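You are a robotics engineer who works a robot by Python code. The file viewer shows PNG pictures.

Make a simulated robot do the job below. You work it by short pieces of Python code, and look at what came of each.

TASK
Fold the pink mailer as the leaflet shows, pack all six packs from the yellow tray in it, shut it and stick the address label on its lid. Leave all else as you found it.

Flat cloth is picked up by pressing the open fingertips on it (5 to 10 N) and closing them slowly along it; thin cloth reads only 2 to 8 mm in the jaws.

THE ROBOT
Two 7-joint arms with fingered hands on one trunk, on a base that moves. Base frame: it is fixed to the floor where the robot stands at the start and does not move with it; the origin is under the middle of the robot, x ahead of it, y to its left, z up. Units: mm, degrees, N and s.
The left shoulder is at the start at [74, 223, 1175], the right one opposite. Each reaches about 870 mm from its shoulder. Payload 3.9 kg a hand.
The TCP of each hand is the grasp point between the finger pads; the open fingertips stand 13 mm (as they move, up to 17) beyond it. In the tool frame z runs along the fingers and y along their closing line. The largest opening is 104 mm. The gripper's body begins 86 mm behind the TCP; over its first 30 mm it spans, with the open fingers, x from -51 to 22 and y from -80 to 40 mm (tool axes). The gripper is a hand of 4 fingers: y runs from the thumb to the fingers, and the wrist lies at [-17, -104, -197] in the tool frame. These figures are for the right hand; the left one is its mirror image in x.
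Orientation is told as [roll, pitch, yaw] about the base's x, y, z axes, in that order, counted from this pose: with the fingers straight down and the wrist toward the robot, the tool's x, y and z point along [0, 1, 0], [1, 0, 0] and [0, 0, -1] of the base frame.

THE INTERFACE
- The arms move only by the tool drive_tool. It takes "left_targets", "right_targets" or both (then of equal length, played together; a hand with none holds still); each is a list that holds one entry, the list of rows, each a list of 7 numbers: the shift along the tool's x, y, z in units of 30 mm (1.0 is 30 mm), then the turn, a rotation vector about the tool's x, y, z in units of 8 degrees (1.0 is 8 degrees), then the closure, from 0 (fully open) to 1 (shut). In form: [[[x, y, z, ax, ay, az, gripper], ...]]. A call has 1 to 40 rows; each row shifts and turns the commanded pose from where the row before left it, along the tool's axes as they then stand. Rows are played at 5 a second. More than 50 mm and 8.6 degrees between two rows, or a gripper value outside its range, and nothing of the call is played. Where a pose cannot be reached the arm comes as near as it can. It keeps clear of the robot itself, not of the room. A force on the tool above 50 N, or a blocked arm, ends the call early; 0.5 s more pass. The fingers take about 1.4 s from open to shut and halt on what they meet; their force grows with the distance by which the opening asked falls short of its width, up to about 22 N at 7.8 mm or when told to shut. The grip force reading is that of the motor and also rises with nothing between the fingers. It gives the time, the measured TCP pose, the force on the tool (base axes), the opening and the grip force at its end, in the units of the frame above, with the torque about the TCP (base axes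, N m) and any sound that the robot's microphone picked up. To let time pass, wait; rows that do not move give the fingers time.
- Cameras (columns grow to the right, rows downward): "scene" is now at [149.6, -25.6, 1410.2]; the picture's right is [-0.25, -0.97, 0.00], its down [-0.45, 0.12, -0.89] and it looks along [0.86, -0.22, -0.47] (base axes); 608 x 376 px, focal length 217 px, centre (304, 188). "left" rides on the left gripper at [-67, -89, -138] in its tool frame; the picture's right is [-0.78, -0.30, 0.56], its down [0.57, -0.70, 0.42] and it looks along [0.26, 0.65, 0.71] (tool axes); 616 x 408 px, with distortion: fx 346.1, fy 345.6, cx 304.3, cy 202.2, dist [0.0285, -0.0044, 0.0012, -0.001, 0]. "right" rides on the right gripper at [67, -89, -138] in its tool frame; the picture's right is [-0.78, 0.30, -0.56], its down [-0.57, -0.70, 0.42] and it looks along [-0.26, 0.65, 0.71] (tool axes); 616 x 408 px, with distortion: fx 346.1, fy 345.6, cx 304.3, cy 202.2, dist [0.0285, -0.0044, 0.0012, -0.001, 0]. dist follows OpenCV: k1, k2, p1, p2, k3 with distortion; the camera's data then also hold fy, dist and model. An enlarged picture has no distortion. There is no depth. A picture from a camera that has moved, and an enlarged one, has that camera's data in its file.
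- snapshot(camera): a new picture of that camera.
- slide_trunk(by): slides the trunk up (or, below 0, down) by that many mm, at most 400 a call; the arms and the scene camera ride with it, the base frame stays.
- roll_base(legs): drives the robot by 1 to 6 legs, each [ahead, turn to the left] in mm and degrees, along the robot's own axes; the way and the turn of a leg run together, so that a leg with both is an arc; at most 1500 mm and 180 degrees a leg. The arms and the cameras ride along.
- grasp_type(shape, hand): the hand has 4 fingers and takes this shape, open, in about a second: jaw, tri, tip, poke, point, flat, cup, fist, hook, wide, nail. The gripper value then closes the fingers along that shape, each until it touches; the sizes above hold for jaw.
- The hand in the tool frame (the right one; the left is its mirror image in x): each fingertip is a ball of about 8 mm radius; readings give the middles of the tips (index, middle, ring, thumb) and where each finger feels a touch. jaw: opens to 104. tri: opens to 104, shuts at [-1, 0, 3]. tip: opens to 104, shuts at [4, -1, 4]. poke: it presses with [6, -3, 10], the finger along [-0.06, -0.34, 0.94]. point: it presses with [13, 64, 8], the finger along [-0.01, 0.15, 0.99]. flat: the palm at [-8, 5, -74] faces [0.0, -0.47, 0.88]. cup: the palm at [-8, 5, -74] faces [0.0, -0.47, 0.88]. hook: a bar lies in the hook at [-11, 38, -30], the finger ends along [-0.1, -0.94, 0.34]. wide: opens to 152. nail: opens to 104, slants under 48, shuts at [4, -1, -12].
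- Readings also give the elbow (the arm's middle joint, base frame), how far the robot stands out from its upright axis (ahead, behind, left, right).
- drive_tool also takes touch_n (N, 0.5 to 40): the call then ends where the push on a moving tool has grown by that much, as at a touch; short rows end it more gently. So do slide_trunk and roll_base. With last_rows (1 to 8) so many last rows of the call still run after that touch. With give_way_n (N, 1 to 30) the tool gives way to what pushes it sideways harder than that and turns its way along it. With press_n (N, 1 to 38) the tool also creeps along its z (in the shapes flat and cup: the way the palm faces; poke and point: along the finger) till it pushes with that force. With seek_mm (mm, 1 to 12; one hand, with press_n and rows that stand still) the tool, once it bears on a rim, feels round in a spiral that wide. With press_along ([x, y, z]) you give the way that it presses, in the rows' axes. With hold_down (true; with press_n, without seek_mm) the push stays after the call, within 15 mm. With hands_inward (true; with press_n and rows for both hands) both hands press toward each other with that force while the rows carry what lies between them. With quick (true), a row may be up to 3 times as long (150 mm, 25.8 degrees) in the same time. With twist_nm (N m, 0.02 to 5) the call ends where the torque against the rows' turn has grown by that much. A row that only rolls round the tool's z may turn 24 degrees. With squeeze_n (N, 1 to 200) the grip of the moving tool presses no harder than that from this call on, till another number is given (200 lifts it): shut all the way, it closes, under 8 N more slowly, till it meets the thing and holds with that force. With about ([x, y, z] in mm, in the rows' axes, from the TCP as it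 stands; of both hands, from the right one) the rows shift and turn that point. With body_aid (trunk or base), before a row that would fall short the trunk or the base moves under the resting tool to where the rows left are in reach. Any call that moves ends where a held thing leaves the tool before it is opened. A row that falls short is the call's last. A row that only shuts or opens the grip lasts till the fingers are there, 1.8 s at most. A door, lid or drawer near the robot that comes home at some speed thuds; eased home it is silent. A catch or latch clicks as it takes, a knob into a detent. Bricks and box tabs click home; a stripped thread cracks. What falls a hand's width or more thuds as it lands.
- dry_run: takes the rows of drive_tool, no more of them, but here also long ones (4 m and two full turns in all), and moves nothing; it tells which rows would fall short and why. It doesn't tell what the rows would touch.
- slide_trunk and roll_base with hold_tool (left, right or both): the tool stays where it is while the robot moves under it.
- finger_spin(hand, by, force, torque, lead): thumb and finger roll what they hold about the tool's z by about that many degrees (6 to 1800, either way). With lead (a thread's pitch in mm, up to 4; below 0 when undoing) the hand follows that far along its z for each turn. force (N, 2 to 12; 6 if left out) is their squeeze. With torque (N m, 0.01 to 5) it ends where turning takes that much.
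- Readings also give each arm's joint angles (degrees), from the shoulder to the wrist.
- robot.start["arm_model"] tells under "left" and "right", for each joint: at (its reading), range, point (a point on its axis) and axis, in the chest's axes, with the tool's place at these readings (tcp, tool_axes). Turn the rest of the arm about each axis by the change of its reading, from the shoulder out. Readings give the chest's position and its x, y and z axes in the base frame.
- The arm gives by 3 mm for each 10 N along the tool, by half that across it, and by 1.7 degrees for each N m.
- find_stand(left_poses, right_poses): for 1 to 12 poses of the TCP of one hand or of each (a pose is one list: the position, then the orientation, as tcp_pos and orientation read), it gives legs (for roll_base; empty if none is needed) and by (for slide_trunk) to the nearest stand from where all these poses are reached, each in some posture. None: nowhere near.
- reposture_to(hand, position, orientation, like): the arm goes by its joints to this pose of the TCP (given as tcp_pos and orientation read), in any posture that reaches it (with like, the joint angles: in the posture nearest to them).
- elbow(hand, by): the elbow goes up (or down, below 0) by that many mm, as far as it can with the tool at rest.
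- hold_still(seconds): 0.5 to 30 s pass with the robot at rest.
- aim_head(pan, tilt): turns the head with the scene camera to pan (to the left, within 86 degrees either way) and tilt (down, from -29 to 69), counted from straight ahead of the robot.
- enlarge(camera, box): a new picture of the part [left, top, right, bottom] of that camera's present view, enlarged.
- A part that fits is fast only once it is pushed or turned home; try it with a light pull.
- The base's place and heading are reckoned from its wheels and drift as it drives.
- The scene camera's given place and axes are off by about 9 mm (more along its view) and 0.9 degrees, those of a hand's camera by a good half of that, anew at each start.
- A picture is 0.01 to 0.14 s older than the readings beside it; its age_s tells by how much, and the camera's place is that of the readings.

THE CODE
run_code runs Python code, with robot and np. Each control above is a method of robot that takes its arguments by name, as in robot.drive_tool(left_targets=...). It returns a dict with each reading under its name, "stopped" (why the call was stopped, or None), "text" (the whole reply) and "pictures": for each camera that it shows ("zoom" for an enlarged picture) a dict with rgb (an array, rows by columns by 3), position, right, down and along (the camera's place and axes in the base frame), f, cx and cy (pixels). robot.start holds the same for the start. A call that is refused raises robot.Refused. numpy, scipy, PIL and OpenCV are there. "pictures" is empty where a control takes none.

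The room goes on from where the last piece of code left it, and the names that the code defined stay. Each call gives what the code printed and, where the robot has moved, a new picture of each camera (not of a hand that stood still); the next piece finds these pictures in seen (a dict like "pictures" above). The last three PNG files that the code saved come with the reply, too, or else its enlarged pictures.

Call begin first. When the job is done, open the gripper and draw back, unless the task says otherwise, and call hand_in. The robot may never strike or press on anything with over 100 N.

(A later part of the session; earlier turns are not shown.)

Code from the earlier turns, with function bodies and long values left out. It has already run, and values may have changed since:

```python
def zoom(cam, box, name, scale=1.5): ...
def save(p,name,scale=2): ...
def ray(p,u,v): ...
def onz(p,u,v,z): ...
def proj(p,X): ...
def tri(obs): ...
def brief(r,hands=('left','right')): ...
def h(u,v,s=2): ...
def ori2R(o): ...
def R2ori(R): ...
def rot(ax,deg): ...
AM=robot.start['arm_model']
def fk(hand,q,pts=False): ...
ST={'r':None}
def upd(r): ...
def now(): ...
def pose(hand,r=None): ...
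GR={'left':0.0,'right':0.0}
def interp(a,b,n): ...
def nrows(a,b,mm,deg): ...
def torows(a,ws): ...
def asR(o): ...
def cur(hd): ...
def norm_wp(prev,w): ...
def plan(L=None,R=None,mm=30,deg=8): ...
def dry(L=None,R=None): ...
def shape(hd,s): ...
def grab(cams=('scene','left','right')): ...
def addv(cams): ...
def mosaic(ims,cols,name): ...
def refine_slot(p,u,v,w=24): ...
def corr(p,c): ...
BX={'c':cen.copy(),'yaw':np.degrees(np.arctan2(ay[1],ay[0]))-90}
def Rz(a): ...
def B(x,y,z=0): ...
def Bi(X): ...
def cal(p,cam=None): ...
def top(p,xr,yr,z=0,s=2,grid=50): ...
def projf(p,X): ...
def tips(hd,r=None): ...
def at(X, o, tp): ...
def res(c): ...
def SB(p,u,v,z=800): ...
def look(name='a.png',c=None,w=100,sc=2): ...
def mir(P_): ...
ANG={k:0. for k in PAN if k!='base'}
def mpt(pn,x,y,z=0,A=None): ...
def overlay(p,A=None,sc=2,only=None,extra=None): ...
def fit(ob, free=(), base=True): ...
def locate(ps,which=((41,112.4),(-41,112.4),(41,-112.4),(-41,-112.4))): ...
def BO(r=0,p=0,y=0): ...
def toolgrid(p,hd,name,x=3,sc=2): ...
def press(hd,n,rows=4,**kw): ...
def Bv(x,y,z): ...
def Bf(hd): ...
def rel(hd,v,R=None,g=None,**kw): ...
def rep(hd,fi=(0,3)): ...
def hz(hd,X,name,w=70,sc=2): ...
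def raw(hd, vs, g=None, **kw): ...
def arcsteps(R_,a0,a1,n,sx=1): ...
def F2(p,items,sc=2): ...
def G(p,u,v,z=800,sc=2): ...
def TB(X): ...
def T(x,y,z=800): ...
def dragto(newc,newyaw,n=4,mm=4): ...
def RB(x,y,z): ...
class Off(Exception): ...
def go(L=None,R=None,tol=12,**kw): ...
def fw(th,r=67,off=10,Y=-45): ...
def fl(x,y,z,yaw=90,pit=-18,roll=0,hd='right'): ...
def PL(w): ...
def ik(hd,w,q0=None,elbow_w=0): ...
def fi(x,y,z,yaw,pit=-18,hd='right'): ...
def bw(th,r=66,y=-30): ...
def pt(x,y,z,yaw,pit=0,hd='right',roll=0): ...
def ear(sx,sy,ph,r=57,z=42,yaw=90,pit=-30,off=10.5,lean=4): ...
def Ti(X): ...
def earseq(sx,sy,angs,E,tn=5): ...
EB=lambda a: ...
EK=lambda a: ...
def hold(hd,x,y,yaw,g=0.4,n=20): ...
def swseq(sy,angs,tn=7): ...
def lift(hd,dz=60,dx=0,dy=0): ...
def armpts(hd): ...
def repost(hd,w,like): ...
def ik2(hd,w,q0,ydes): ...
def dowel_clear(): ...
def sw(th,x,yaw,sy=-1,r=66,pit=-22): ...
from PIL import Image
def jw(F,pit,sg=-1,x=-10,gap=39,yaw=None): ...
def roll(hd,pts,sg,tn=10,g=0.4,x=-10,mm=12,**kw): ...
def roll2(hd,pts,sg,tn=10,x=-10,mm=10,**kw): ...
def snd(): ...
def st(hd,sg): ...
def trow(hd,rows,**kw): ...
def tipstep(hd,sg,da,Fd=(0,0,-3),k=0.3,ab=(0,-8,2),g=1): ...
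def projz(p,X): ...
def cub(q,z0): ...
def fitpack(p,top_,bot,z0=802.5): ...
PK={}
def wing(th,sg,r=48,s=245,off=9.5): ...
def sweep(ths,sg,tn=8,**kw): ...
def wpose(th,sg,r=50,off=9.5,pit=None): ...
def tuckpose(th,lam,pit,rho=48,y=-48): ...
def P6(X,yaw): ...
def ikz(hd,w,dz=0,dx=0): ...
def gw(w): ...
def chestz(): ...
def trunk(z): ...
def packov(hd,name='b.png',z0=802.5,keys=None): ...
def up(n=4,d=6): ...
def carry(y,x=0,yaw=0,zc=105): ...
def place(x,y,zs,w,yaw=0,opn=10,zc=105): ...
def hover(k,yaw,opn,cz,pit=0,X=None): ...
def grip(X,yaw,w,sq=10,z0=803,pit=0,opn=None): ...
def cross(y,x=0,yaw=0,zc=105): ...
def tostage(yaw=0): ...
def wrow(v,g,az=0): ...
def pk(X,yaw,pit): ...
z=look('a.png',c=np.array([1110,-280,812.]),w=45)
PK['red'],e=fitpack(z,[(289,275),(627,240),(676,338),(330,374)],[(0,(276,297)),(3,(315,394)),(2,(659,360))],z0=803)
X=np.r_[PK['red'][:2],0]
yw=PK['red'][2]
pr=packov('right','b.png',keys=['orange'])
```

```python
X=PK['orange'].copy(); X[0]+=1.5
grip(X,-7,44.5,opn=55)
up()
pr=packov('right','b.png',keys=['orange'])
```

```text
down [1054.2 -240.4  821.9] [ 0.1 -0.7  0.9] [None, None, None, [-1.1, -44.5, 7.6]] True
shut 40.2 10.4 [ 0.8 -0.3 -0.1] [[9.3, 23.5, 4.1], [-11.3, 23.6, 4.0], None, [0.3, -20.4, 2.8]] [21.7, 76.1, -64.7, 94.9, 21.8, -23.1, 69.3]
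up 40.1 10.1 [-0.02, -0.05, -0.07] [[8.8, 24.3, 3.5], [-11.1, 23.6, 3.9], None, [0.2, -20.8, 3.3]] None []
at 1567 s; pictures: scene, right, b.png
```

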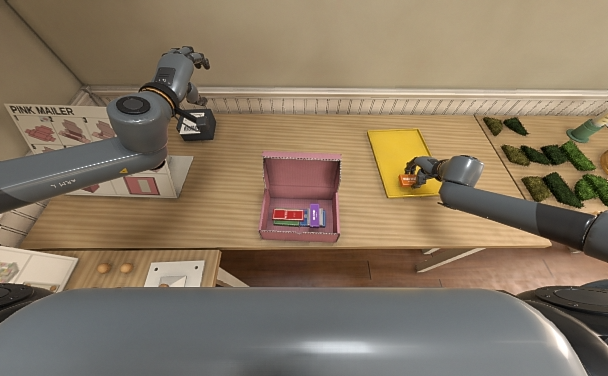

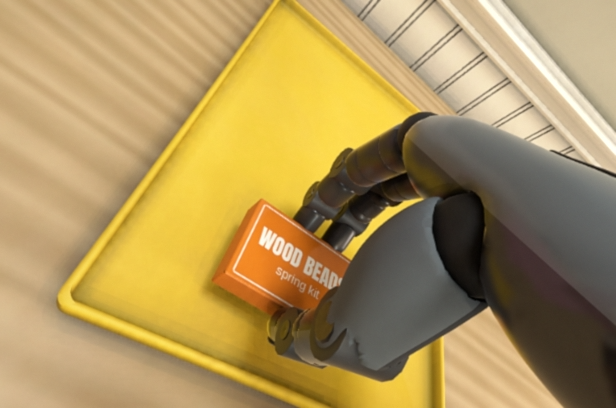

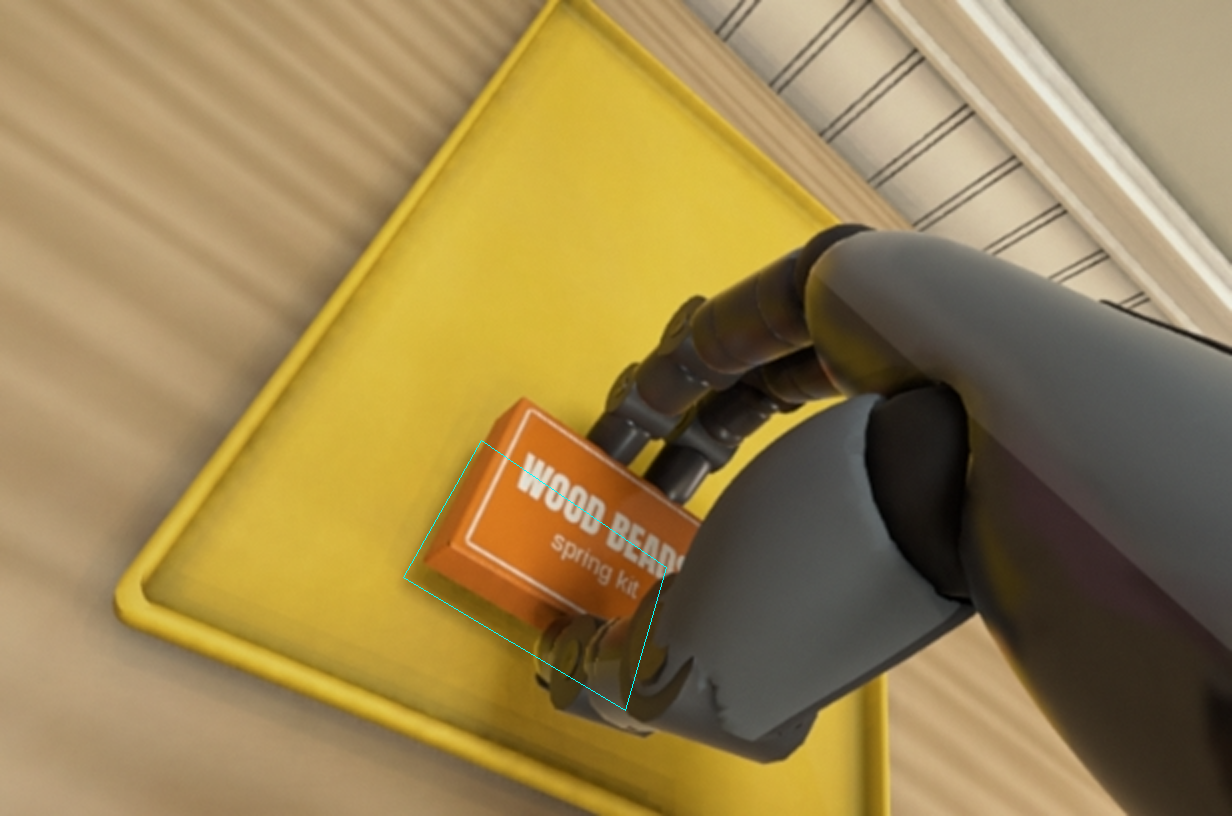

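```python
P,R=pose('right')
go(R=[(np.r_[P[0]+25,P[1]-3,830],R,1)],mm=8,quiet=True)
go(R=[(np.r_[P[0]+25,P[1]-3,817],R,1)],mm=2,touch_n=1.5,quiet=True)
print(pose('right')[0],ST['r']['stopped'])
g=gw(56)
trow('right',[[0,0,0,0,0,0,gw(46)],[0,0,0,0,0,0,g],[0,0,0,0,0,0,g],[0,0,0,0,0,0,g]]); GR['right']=g
X=pose('right')[0].copy()
go(R=[(np.r_[X[:2],812],R,g)],touch_n=2.0,mm=2,quiet=True)
print('down',pose('right')[0],ST['r'].get('right_touch'))
g1=gw(46.5)
trow('right',[[0,0,0,0,0,0,(g+g1)/2],[0,0,0,0,0,0,g1],[0,0,0,0,0,0,g1+.04],[0,0,0,0,0,0,1],[0,0,0,0,0,0,1]],squeeze_n=10); GR['right']=1
print('shut',ST['r']['right_width'],ST['r']['right_finger_force'],ST['r'].get('right_touch'))
assert 37<ST['r']['right_width']<50
up()
tostage()
```

```text
[1079.4 -243.1  822. ] stopped in row 8 (right hand): the force on the tool changed by as much as was asked; the commanded pose now lies on the row's line, as far along as the tool got
down [1078.8 -242.8  816.6] [None, [-9.9, 34.4, 13.1], None, None]
shut 40.5 10.2 [[10.1, 24.2, 3.4], [-10.4, 23.6, 4.3], None, [0.1, -22.3, 3.8]]
up 40.6 9.8 [0.02, -0.09, -0.22] [[9.3, 24.5, 4.4], [-10.9, 24.1, 3.2], None, [0.0, -20.8, 2.2]] None []
stage None 1380.6 [  41. -250.   90.] [10.4, 71.0, -65.6, 115.1, -5.4, -44.7, 90.5] 40.0
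at 1581 s; pictures: scene, right, left
```

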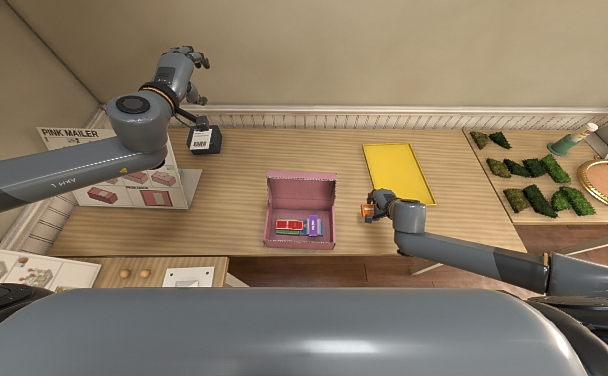

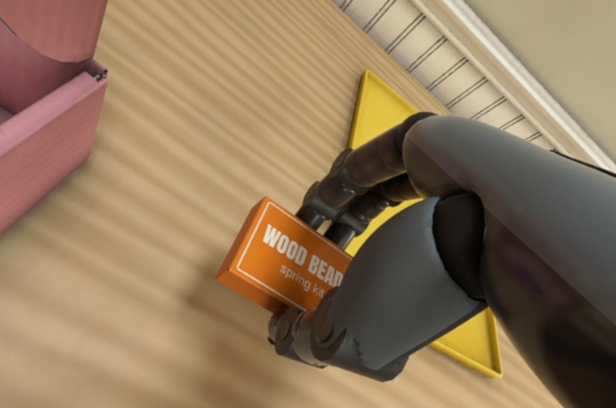

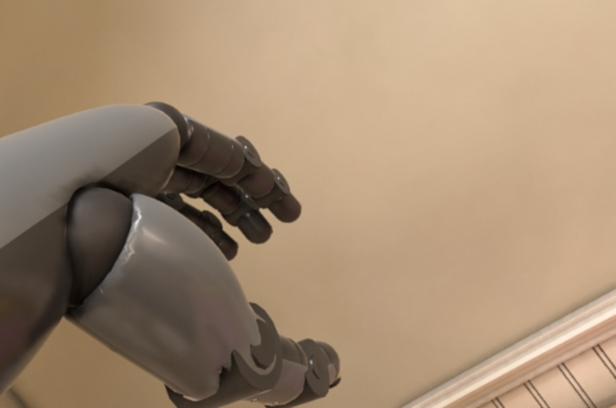

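```python
assert ST['r']['right_joint angles'][5]<0
cross(40,0)
place(0,40,26,44)
p=look('a.png',B(0,0,30),70)
```

```text
R [972.9 206.2 905.5] [ 0.1 -0.2 -8.8] F [ 0.4  0.1 -0.3] w 39.9 ff 9.9 elb [ 704.3  -98.9 1119. ]
  > right_touch: [[8.9, 24.4, 4.3], [-10.8, 23.1, 4.0], -, [0.5, -20.9, 2.8]]
  off right [2.1 0.6 3.5] 0.3
  off right [-1.9 -0.8 -2.3] 0.3
down [ 1.3 41.  41.9] [-0.4 -0.2  2.1] [[9.1, 24.0, 3.4], [-10.4, 23.6, 4.6], None, [-0.7, -20.6, 3.2]] stopped in row 7 (right hand): the force on the tool changed by as much as was asked; the commanded pose now lies on the row's line, as far along as the tool got
open 54.6 None []
  off right [ 3.3 -1.3 -0.4] 0.5
at 1597 s; pictures: scene, right, a.png
```

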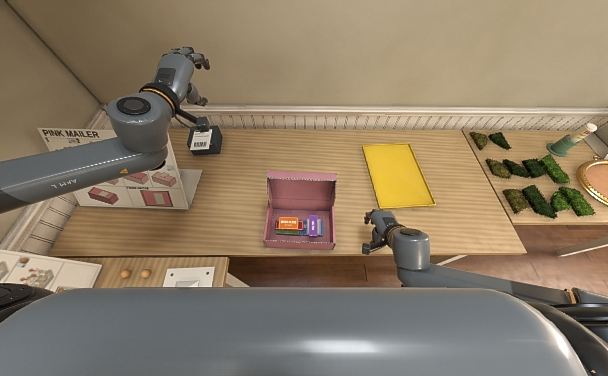

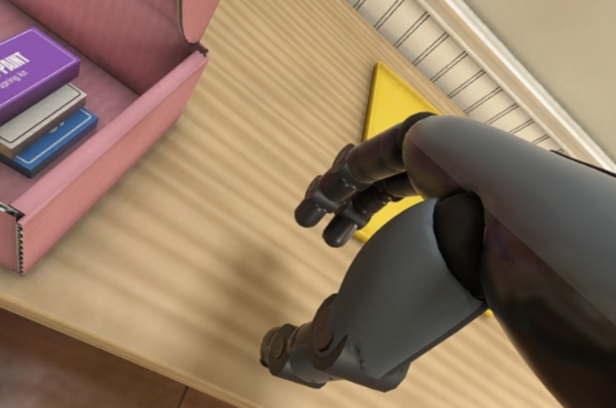

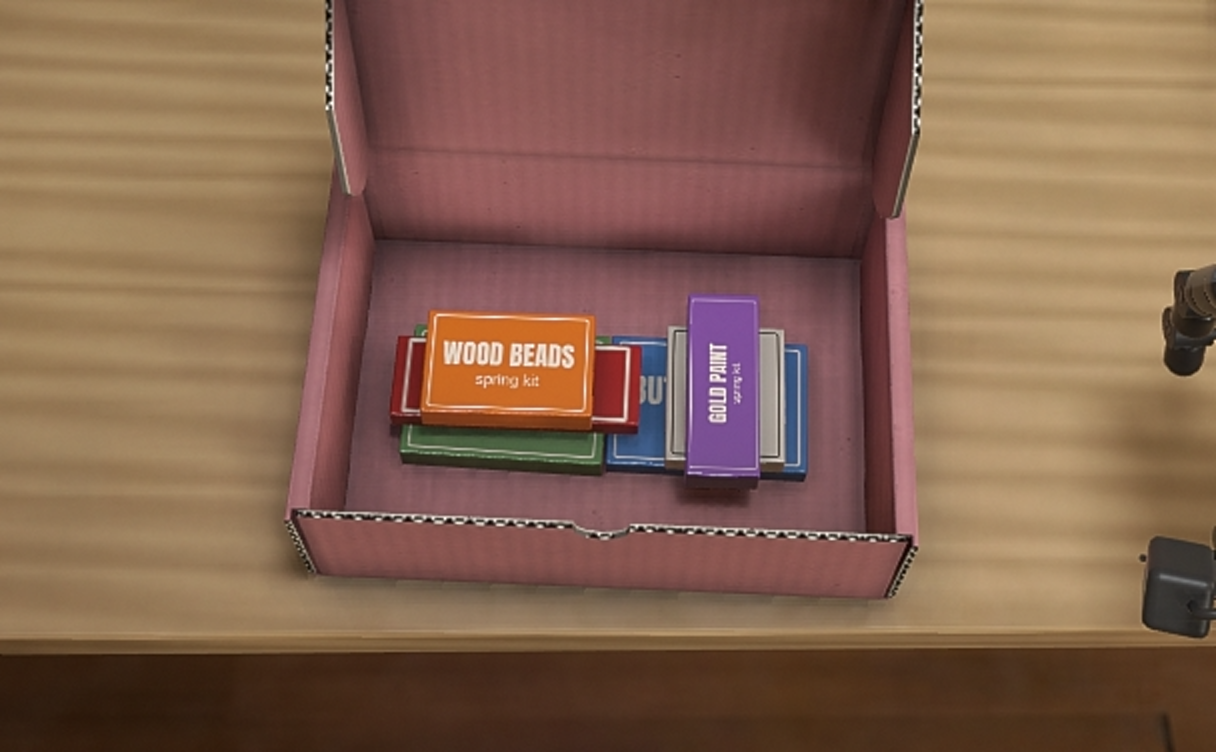

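```python
shape('right','jaw')
trow('right',[[0,0,0,0,0,0,0]]*2,squeeze_n=200)
def lf(psi,K=90):
    k=np.radians(K); H=np.array([76.5+76*np.cos(k),76*np.sin(k)]); a=np.radians(psi)
    s=np.array([-np.cos(a),np.sin(a)]); n=np.array([np.sin(a),np.cos(a)]); return H+150*s,s,n
HG=lambda g: float(np.interp(g,[0,.3,.4,.55,1],[60,44,39.5,31.5,8.5]))
GH=lambda hgap: float(np.interp(hgap,[8.5,31.5,39.5,44,60],[1,.55,.4,.3,0]))
def lidpose(psi,s0,pit,g=0,K=90,y=0,off=9.5):
    C,s,n=lf(psi,K); F=C+s0*s+off*n; R=BO(0,pit,0)
    return (B(F[0],y,F[1])-R@np.array([0,HG(g),4.]),R,g)
def cornerpose(psi,th,s0=-25,rho=45,K=90,y=0,off=9.5):
    C,s,n=lf(psi,K); F=C+s0*s+off*n; t=np.radians(th)
    Tm=C+(rho*np.cos(t)+9.5*np.sin(t))*s+(-rho*np.sin(t)+9.5*np.cos(t))*n
    d=F-Tm; L=np.linalg.norm(d); pit=-np.degrees(np.arctan2(d[1],d[0]))-np.degrees(np.arctan2(1.5,L))*0; g=GH(L/2); R=BO(0,pit,0)
    M=(F+Tm)/2
    tip=C+70*(np.cos(t)*s-np.sin(t)*n)
    return (B(M[0],y,M[1])-R@np.array([0,0,3.]),R,g),pit,tip,Tm
print(BO(0,-30,0).T@Bv(1,0,0),Bi(B(0,0,0)+BO(0,-30,0)@np.array([0,0,100.])))
q=None
for nm,w in [('a',lidpose(94.7,40,0,K=83,off=25)),('b',lidpose(94.7,-10,0,K=83,off=15)),('c',lidpose(75,-15,0)),('d',lidpose(45,-25,10)),('e',cornerpose(45,57)[0]),('f',cornerpose(36,80,K=83)[0]),('g',cornerpose(30,102,K=83)[0]),('h',cornerpose(22,100,K=83)[0]),('i',lidpose(0,-25,-10,.4))]:
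    q,e,el,wr=ik('right',w,q); print(nm,np.round(Bi(w[0])),np.round(R2ori(w[1])),round(w[2],2),np.round(q),round(e,1))
for a in [(45,57),(36,80),(30,102),(22,100)]: print(a,cornerpose(*a,K=83)[1:])
print(ST['r']['text'])
```

```text
[-0.   0.9  0.5] [ 50.    0.  -86.6]
a [ 66.  -0. 267.] [ 0.  0. -9.] 0 [ 35.  34. -64. 124.   9. -95.  80.] 0.0
b [ 52.   0. 218.] [ 0.  0. -9.] 0 [ 31.  35. -69. 121.   4. -90.  83.] 0.0
c [ -9.   0. 213.] [ 0.  0. -9.] 0 [ 26.  36. -75. 127.  -3. -95.  87.] 0.0
d [-64.   0. 185.] [-0. 10. -9.] 0 [ 22.  35. -76. 129.   2. -97.  87.] 0.0
e [-40.  -0. 180.] [ 0.  9. -9.] 0.47 [ 24.  35. -75. 126.   3. -94.  86.] 0.0
f [-43.   0. 151.] [ -0. -15.  -9.] 0.51 [ 22.  36. -91. 117. -31. -89. 101.] 0.0
g [-44.  -0. 131.] [  0. -36.  -9.] 0.57 [  22.   31. -100.  101.  -53.  -93.  116.] 0.0
h [-51.  -0. 113.] [ -0. -42.  -9.] 0.56 [  21.   28. -103.   92.  -59.  -96.  122.] 0.0
i [-88.  -0.  83.] [  0. -10.  -9.] 0.4 [ 20.  34. -97. 109. -31. -86. 109.] 0.0
(45, 57) (np.float64(8.800039692543466), array([-88.8, 166.9]), array([-66.3, 181.4]))
(36, 80) (np.float64(-15.049062549944514), array([-85.9, 115. ]), array([-74.6, 139.2]))
(30, 102) (np.float64(-35.802258404575525), array([-65.8,  83.9]), array([-67.1, 110.6]))
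(22, 100) (np.float64(-42.428026611702016), array([-67.9,  63.2]), array([-72. ,  89.6]))
time: 1598.6
left_tcp_pos: [1194.8, 383.1, 1249.9]
left_orientation: [-0.1, -45.2, -10.0]
left_ft_force: [0.6, -0.6, -0.4]
left_mean force: [-0.1, 0.01, -0.19]
left_torque: [-0.01, 0.01, -0.01]
left_width: 60.6
left_finger_force: 0.0
left_shape: jaw
left_fingertips: [[-10.1, 37.9, 4.5], [11.2, 39.6, 3.9], [32.8, 38.5, 0.2], [0.3, -39.6, 2.6]]
left_joint angles: [25.5, 85.7, -47.2, 126.5, -21.8, -44.8, 106.0]
left_elbow: [771.7, 705.3, 1361.3]
right_tcp_pos: [889.1, -56.0, 906.5]
right_orientation: [0.2, 0.2, -8.2]
right_ft_force: [0.9, 0.1, -0.1]
right_mean force: [0.05, -0.17, -0.02]
right_torque: [0.0, 0.0, 0.01]
right_width: 94.6
right_finger_force: 0.1
right_shape: jaw
right_fingertips: [[11.1, 58.4, 2.8], [-10.2, 60.0, 4.0], [-34.7, 60.8, 0.7], [-0.8, -60.7, 1.0]]
right_joint angles: [-2.1, 74.3, -64.1, 125.6, -18.1, -50.1, 96.1]
right_elbow: [585.2, -281.3, 1277.0]
right joints allow a turn about the tool's z of: [110.0, -340.0]
trunk travel left (down, up): [-835.0, 105.0]
robot x, y, heading: [564.0, 221.4, -6.3]
stands out: [650.0, 236.0, 571.0, 567.0]
chest position: [565.2, 221.2, 1382.8]
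chest axes: [[0.9936, -0.113, -0.0001], [0.113, 0.9936, 0.0], [0.0001, 0.0, 1.0]]
head pan, tilt: [0.0, 58.1]
at 1599 s; pictures: scene, right
```

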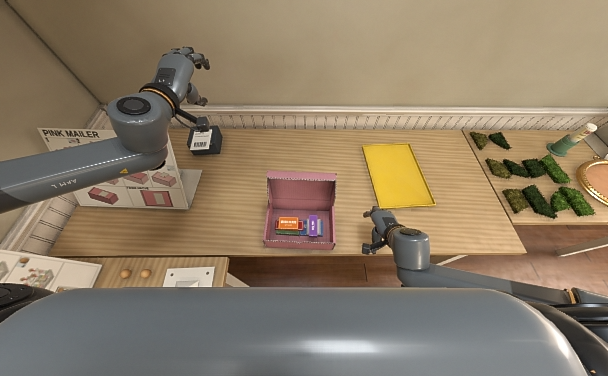

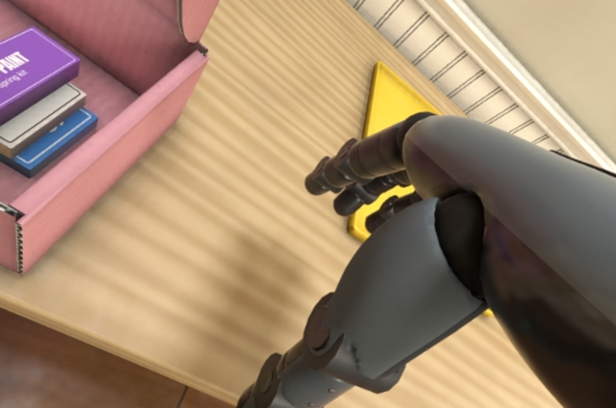

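```python
print(AM['right']['range'])
path=[(B(0,-230,300),BO(0,0,0),0),(B(66,0,310),BO(0,0,0),0),lidpose(94.7,-10,0,K=83,off=15),lidpose(75,-15,0),lidpose(60,-20,5),lidpose(45,-25,10),cornerpose(45,57)[0],cornerpose(36,80,K=83)[0],cornerpose(30,102,K=83)[0],cornerpose(22,100,K=83)[0],lidpose(0,-25,-10,.4)]
r=dry(R=path)
for y in (-40,):
    path=[(B(0,-230,300),BO(0,0,0),0),(B(66,y,310),BO(0,0,0),0),lidpose(94.7,-10,0,K=83,off=15,y=y),lidpose(75,-15,0,y=y),lidpose(60,-20,5,y=y),lidpose(45,-25,10,y=y),cornerpose(45,57,y=y)[0],cornerpose(36,80,K=83,y=y)[0],cornerpose(30,102,K=83,y=y)[0],cornerpose(22,100,K=83,y=y)[0],lidpose(0,-25,-10,.4,y=y)]
    r=dry(R=path)
```

```text
[[-66.0, 170.0], [-23.0, 147.0], [-147.0, 147.0], [2.0, 144.0], [-164.0, 164.0], [-115.0, 115.0], [-172.0, 172.0]]
right hand would fall short: row 1 (row 1: the arm would meet the robot's body; short by 44.0 mm and 0.0 degrees; another posture of the arm reaches the last pose; with body_aid the robot looks for a place from which the rows are in reach)
right fingertips at the last pose, as now bent (base frame): [[936.0, 184.0, 892.0], [935.0, 161.0, 891.0], [930.0, 137.0, 895.0], [819.0, 190.0, 873.0]]
right hand would fall short: row 1 (row 1: the arm would meet the robot's body; short by 44.0 mm and 0.0 degrees; another posture of the arm reaches the last pose; with body_aid the robot looks for a place from which the rows are in reach)
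right fingertips at the last pose, as now bent (base frame): [[930.0, 144.0, 892.0], [929.0, 121.0, 891.0], [924.0, 98.0, 895.0], [813.0, 150.0, 873.0]]
at 1601 s; pictures: scene
```

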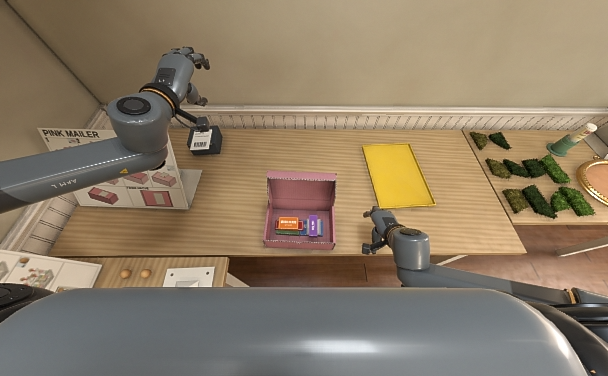

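```python
path=[(B(70,-235,150),BO(0,0,0),0),(B(110,-200,305),BO(0,0,0),0),(B(70,0,305),BO(0,0,0),0)]
r=dry(R=path)
if 'short' not in r['text']:
    go(R=path,mm=25,pad=1)
    print(ST['r']['right_joint angles'])
    g=grab(('scene','right'))
    Image.fromarray(overlay(cal(g['right']))).save('b.png')
    p=look(None,B(30,0,120),90); Image.fromarray(overlay(p)).save('a.png')
```

```text
every row is in reach
right fingertips at the last pose, as now bent (base frame): [[1092.0, 160.0, 1105.0], [1090.0, 137.0, 1104.0], [1087.0, 113.0, 1108.0], [973.0, 166.0, 1107.0]]
R [1031.7  156.6 1105.9] [ 0.1 -0.3 -8.9] F [0.8 0.4 0.1] w 94.6 ff 0.0 elb [ 819.6 -173.6 1248.4]
[48.1, 41.6, -69.2, 129.0, 21.6, -96.4, 89.5]
at 1608 s; pictures: scene, right, b.png, a.png
```

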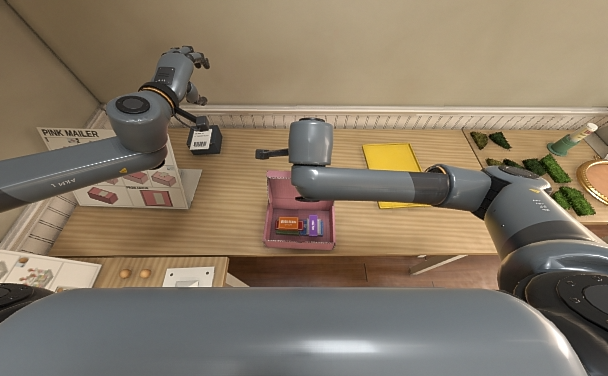

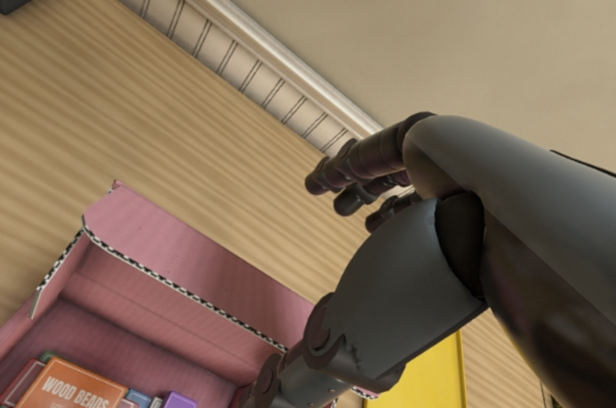

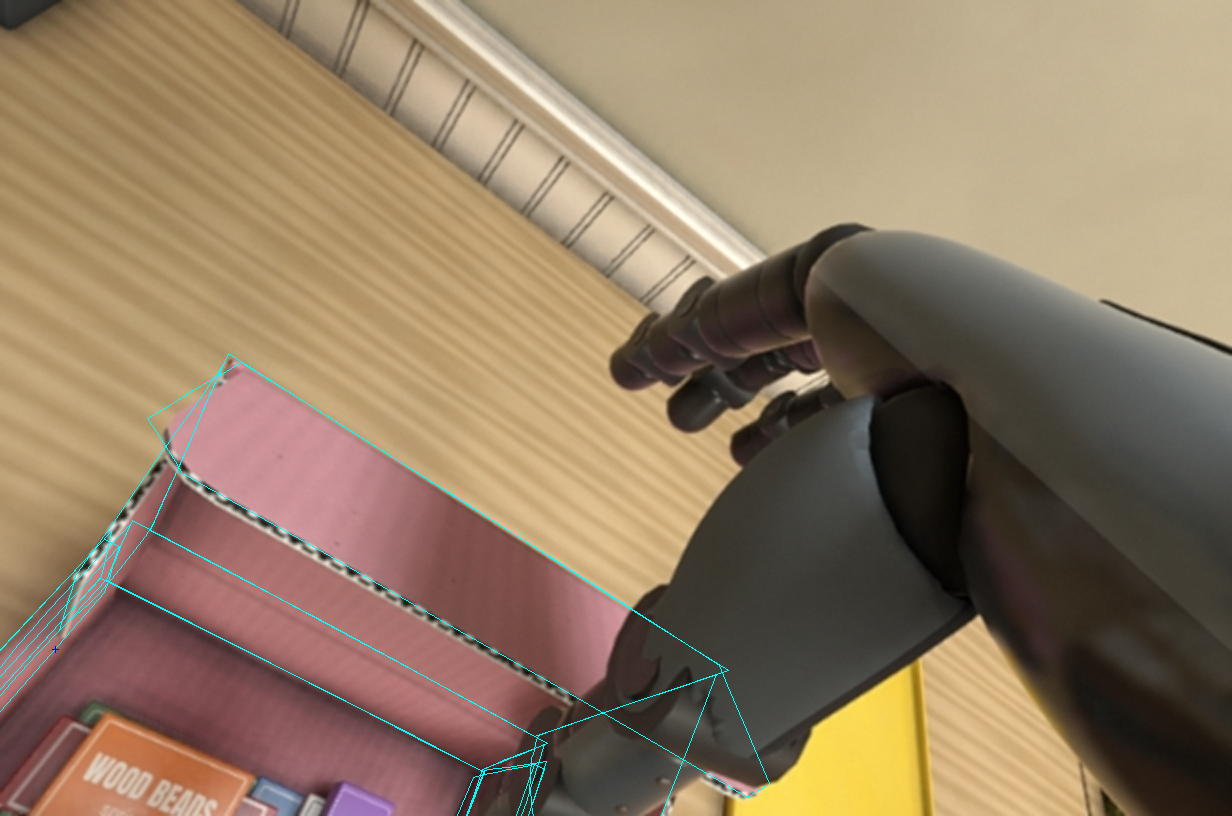

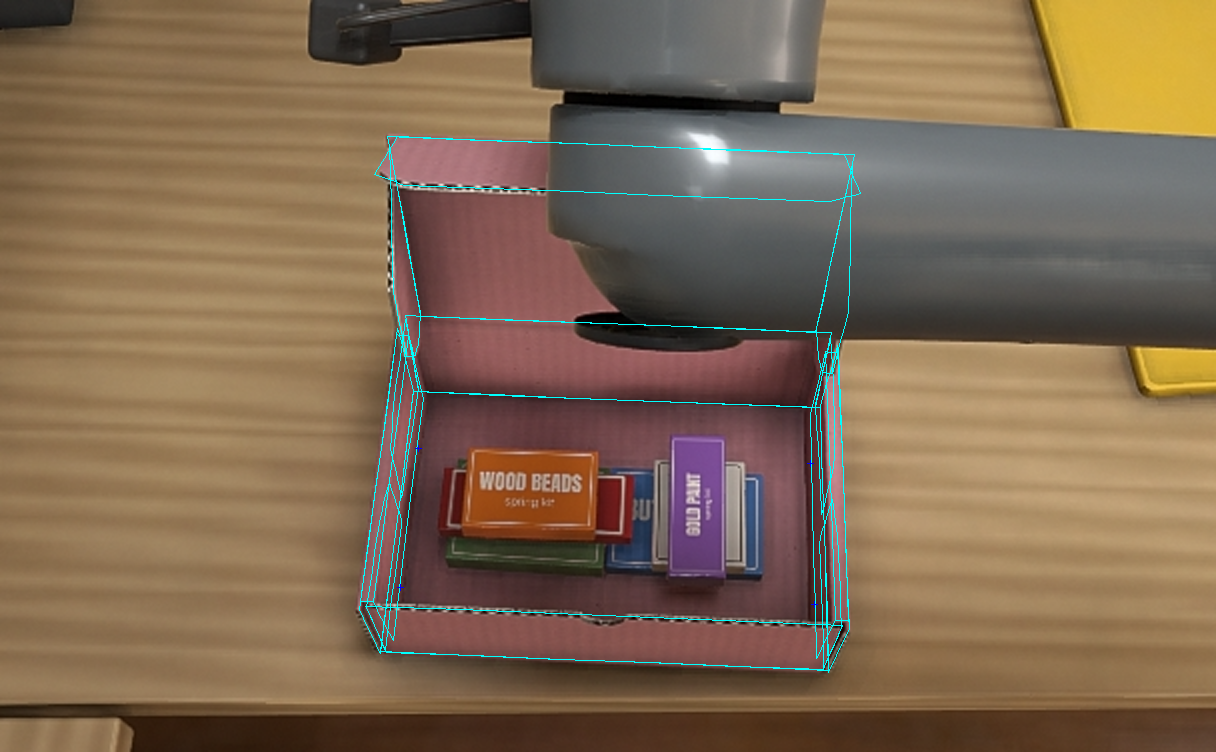

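```python
pathL=[(B(130,250,330),BO(0,-25,-40),1),(B(90,215,200),BO(0,-20,-80),1),(B(80,200,130),BO(0,-20,-90),1),(B(125,150,100),BO(0,0,-90),1),(B(115,40,100),BO(0,0,-90),1),(B(105,40,40),BO(0,0,-90),1)]
q=None
for w in pathL:
    q,e,el,wr=ik('left',w,q); C=np.array(ST['r']['chest position']);CA=np.array(ST['r']['chest axes']).T
    print(np.round(q),round(e,1),'elb T',np.round(Ti(C+CA@el)),'wr T',np.round(Ti(C+CA@wr)))
r=dry(L=pathL)
```

```text
[ 16.  91. -45. 113. -17.  11.  91.] 0.0 elb T [-177.  553.  573.] wr T [118. 407. 466.]
[ 32.  69. -63.  83. -32.  51.  73.] 0.0 elb T [-106.  515.  490.] wr T [191. 407. 351.]
[ 34.  57. -68.  67. -35.  59.  63.] 0.0 elb T [-79. 479. 448.] wr T [209. 391. 281.]
[ 50.  48. -81.  62. -52.  48.  84.] 0.0 elb T [-14. 427. 462.] wr T [249. 278. 299.]
[ 55.  38. -86.  63. -57.  41.  97.] 0.0 elb T [ 13. 379. 456.] wr T [233. 168. 299.]
[ 49.  31. -85.  53. -55.  40.  89.] 0.0 elb T [ -0. 356. 420.] wr T [223. 169. 239.]
every row is in reach
left fingertips at the last pose, as now bent (base frame): [[1059.0, 153.0, 838.0], [1079.0, 149.0, 838.0], [1101.0, 146.0, 842.0], [1080.0, 229.0, 839.0]]
at 1610 s; pictures: scene
```

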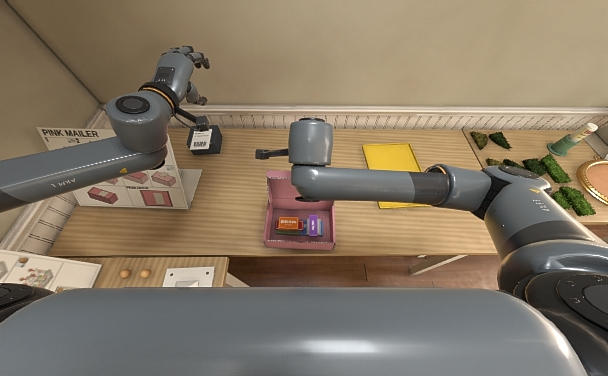

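```python
pathL=[(B(130,250,330),BO(0,-25,-40),1),(B(60,225,230),BO(0,-15,-80),1),(B(40,215,160),BO(0,-15,-90),1)]
r=dry(L=pathL)
if 'short' not in r['text']:
    go(L=pathL,mm=25,deg=6,pad=1)
    print(ST['r']['left_joint angles'],dowel_clear())
    g=grab(('left',))
    Image.fromarray(overlay(cal(g['left']))).save('b.png')
```

```text
every row is in reach
left fingertips at the last pose, as now bent (base frame): [[1020.0, 336.0, 968.0], [1041.0, 332.0, 968.0], [1063.0, 330.0, 972.0], [1041.0, 409.0, 949.0]]
L [1035.   371.2  960.2] [  0.1 -15.1 -98.6] F [-0.3  0.3  0.4] w 0.0 ff 22.0 elb [ 791.4  662.6 1257.5]
[21.6, 63.0, -51.5, 80.9, -51.3, 59.2, 74.1] [426, 366, 403, 336]
at 1617 s; pictures: scene, left, b.png
```

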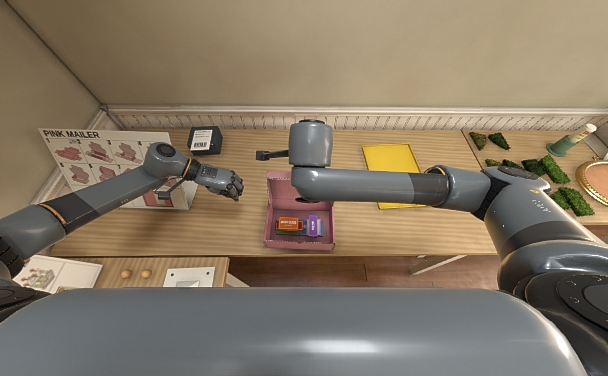

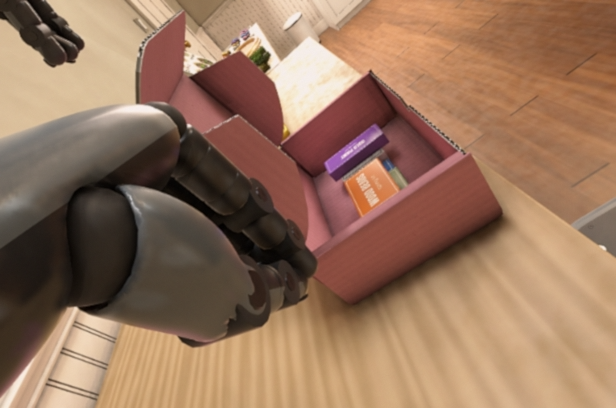

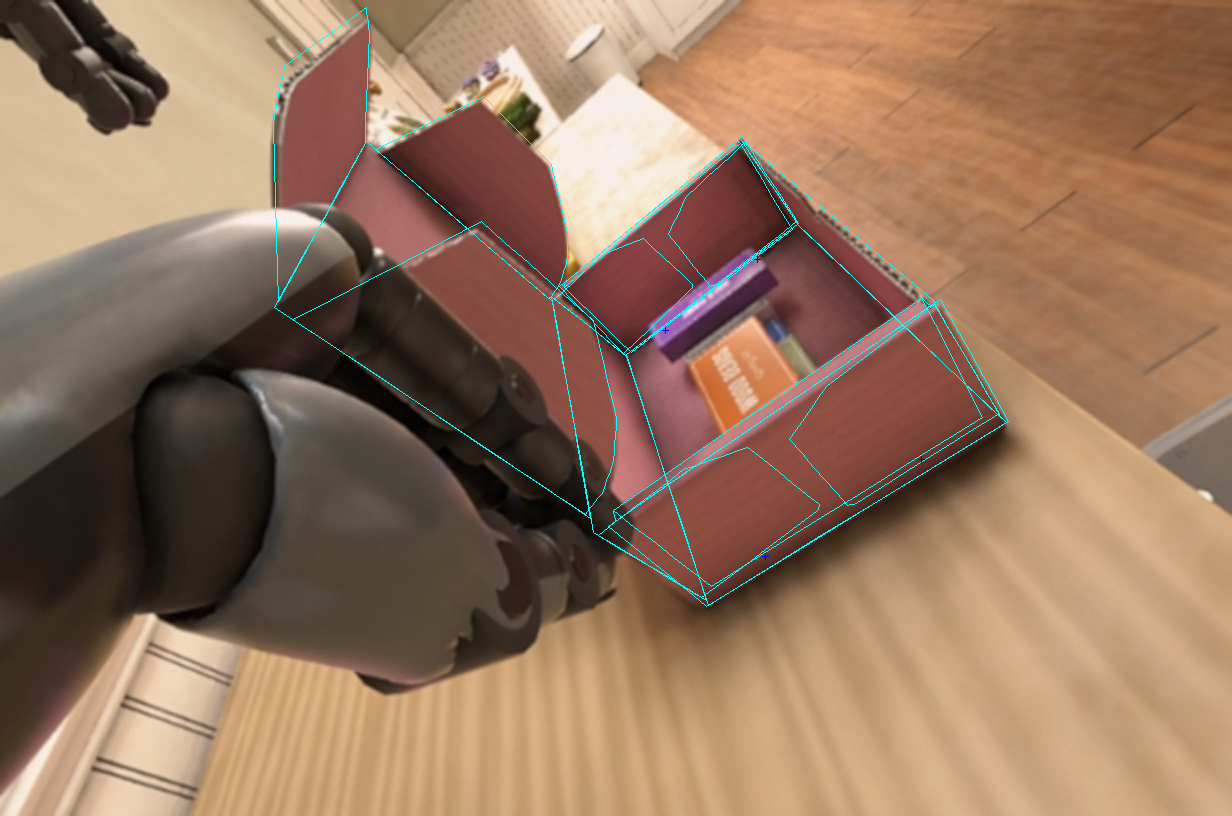

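```python
def side(name='b.png',A=None):
    g=cal(grab(('left',))['left']); Image.fromarray(overlay(g,A)).save(name); return g
def setlid(psi,K,th=None):
    ANG['K']=K; ANG['lid']=180-K-psi
    if th is not None: ANG['tuck']=th
def rr():
    r=ST['r']; print('tcp',np.round(Bi(pose('right')[0]),1),'F',np.round(Rz(BX['yaw']).T@np.array(r.get('right_mean force') or r['right_ft_force']),2),'w',r['right_width'],'ff',r['right_finger_force'],r.get('right_touch'),(r['stopped'] or '')[:50],snd())
go(R=[lidpose(94.7,25,0,K=83,off=24),lidpose(94.7,-8,0,K=83,off=20)],mm=6,touch_n=3,quiet=True,pad=3); rr()
if not ST['r']['stopped']:
    go(R=[lidpose(94.7,-8,0,K=83,off=10),lidpose(88,-10,0,K=87),lidpose(80,-14,0,K=90)],mm=4,touch_n=6,quiet=True,pad=4); rr()
setlid(80,90); side()
p=look(None,B(0,0,60),90); Image.fromarray(overlay(p)).save('a.png')
```

```text
tcp [ 59.1   0.  221.3] F [-0.  -0.2 -0.4] w 94.6 ff 0.0 None  []
tcp [  2.9   0.7 215.7] F [0.8 0.2 0.7] w 94.6 ff 0.0 [[11.1, 42.5, 7.6], None, None, None]  []
at 1628 s; pictures: scene, right, b.png, a.png
```

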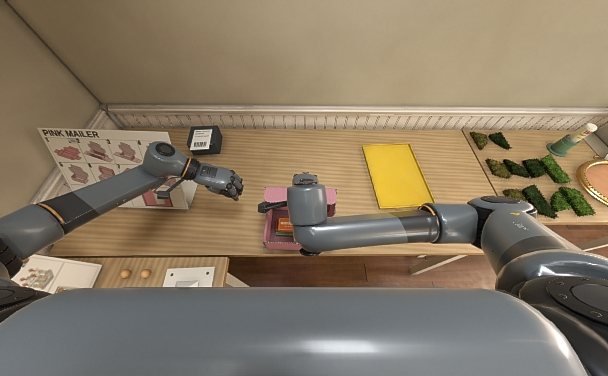

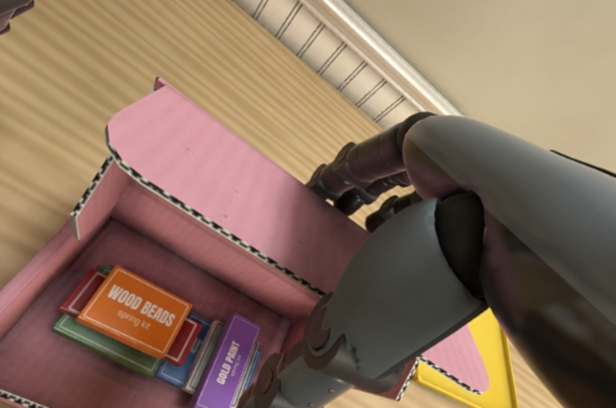

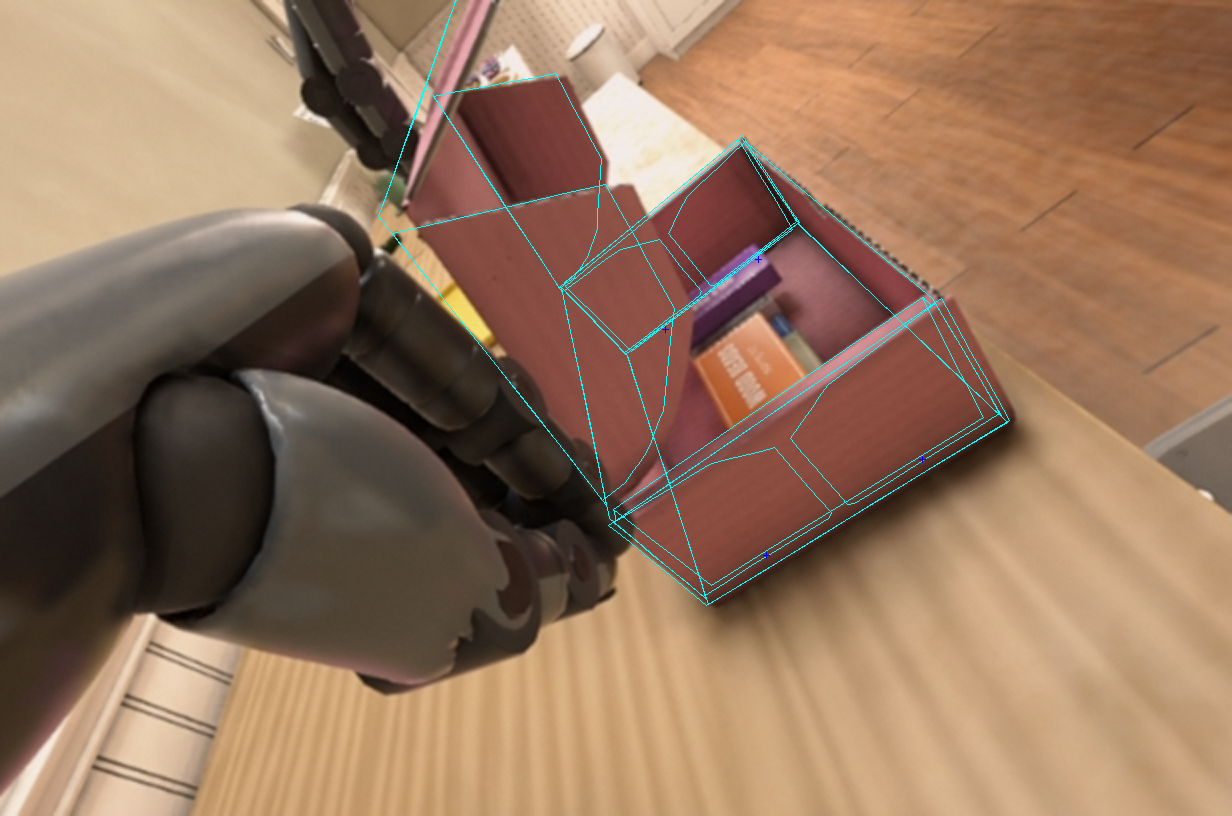

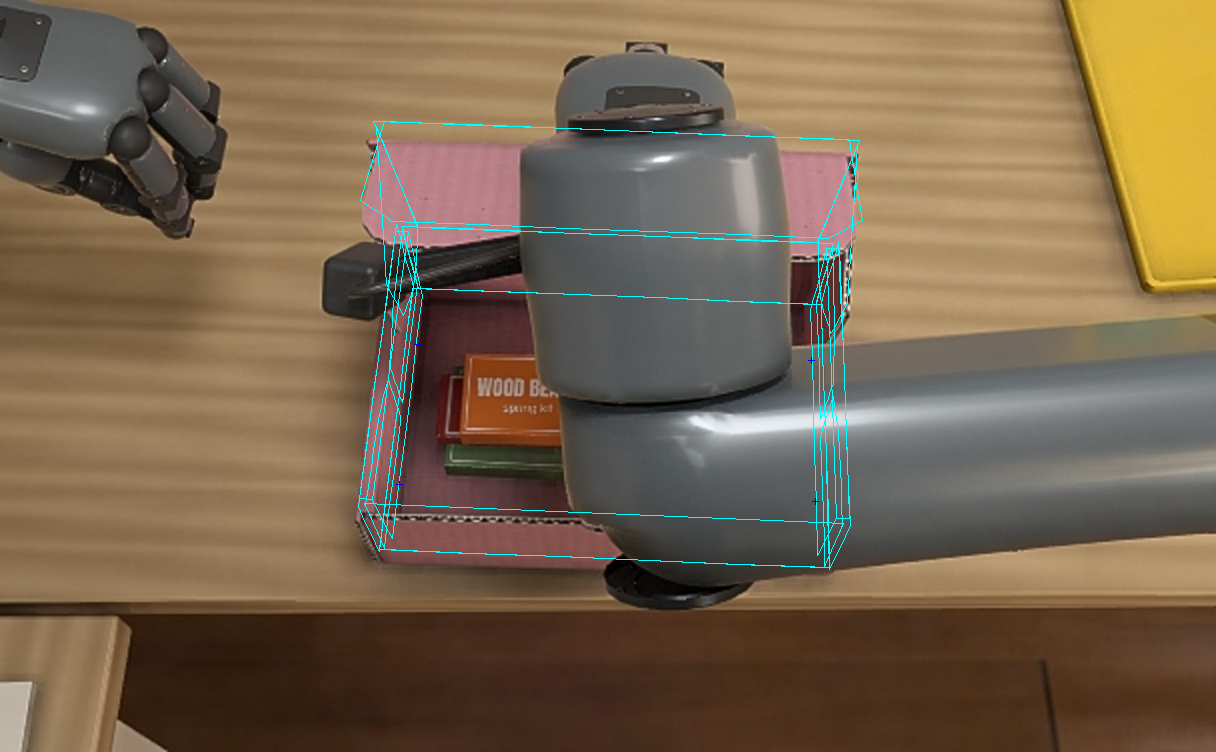

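```python
go(R=[lidpose(88,-10,0,K=87),lidpose(94.7,-8,0,K=83,off=16),lidpose(94.7,30,0,K=83,off=24),(B(60,0,305),BO(0,0,0),0)],mm=7,touch_n=5,quiet=True,pad=2); rr()
setlid(90,86); gl=side()
p=look(None,B(0,0,60),90); Image.fromarray(overlay(p)).save('a.png')
```

```text
tcp [ 59.3  -0.9 305.2] F [-0.   0.  -0.4] w 103.9 ff 0.1 None  []
at 1636 s; pictures: scene, right, b.png, a.png
```

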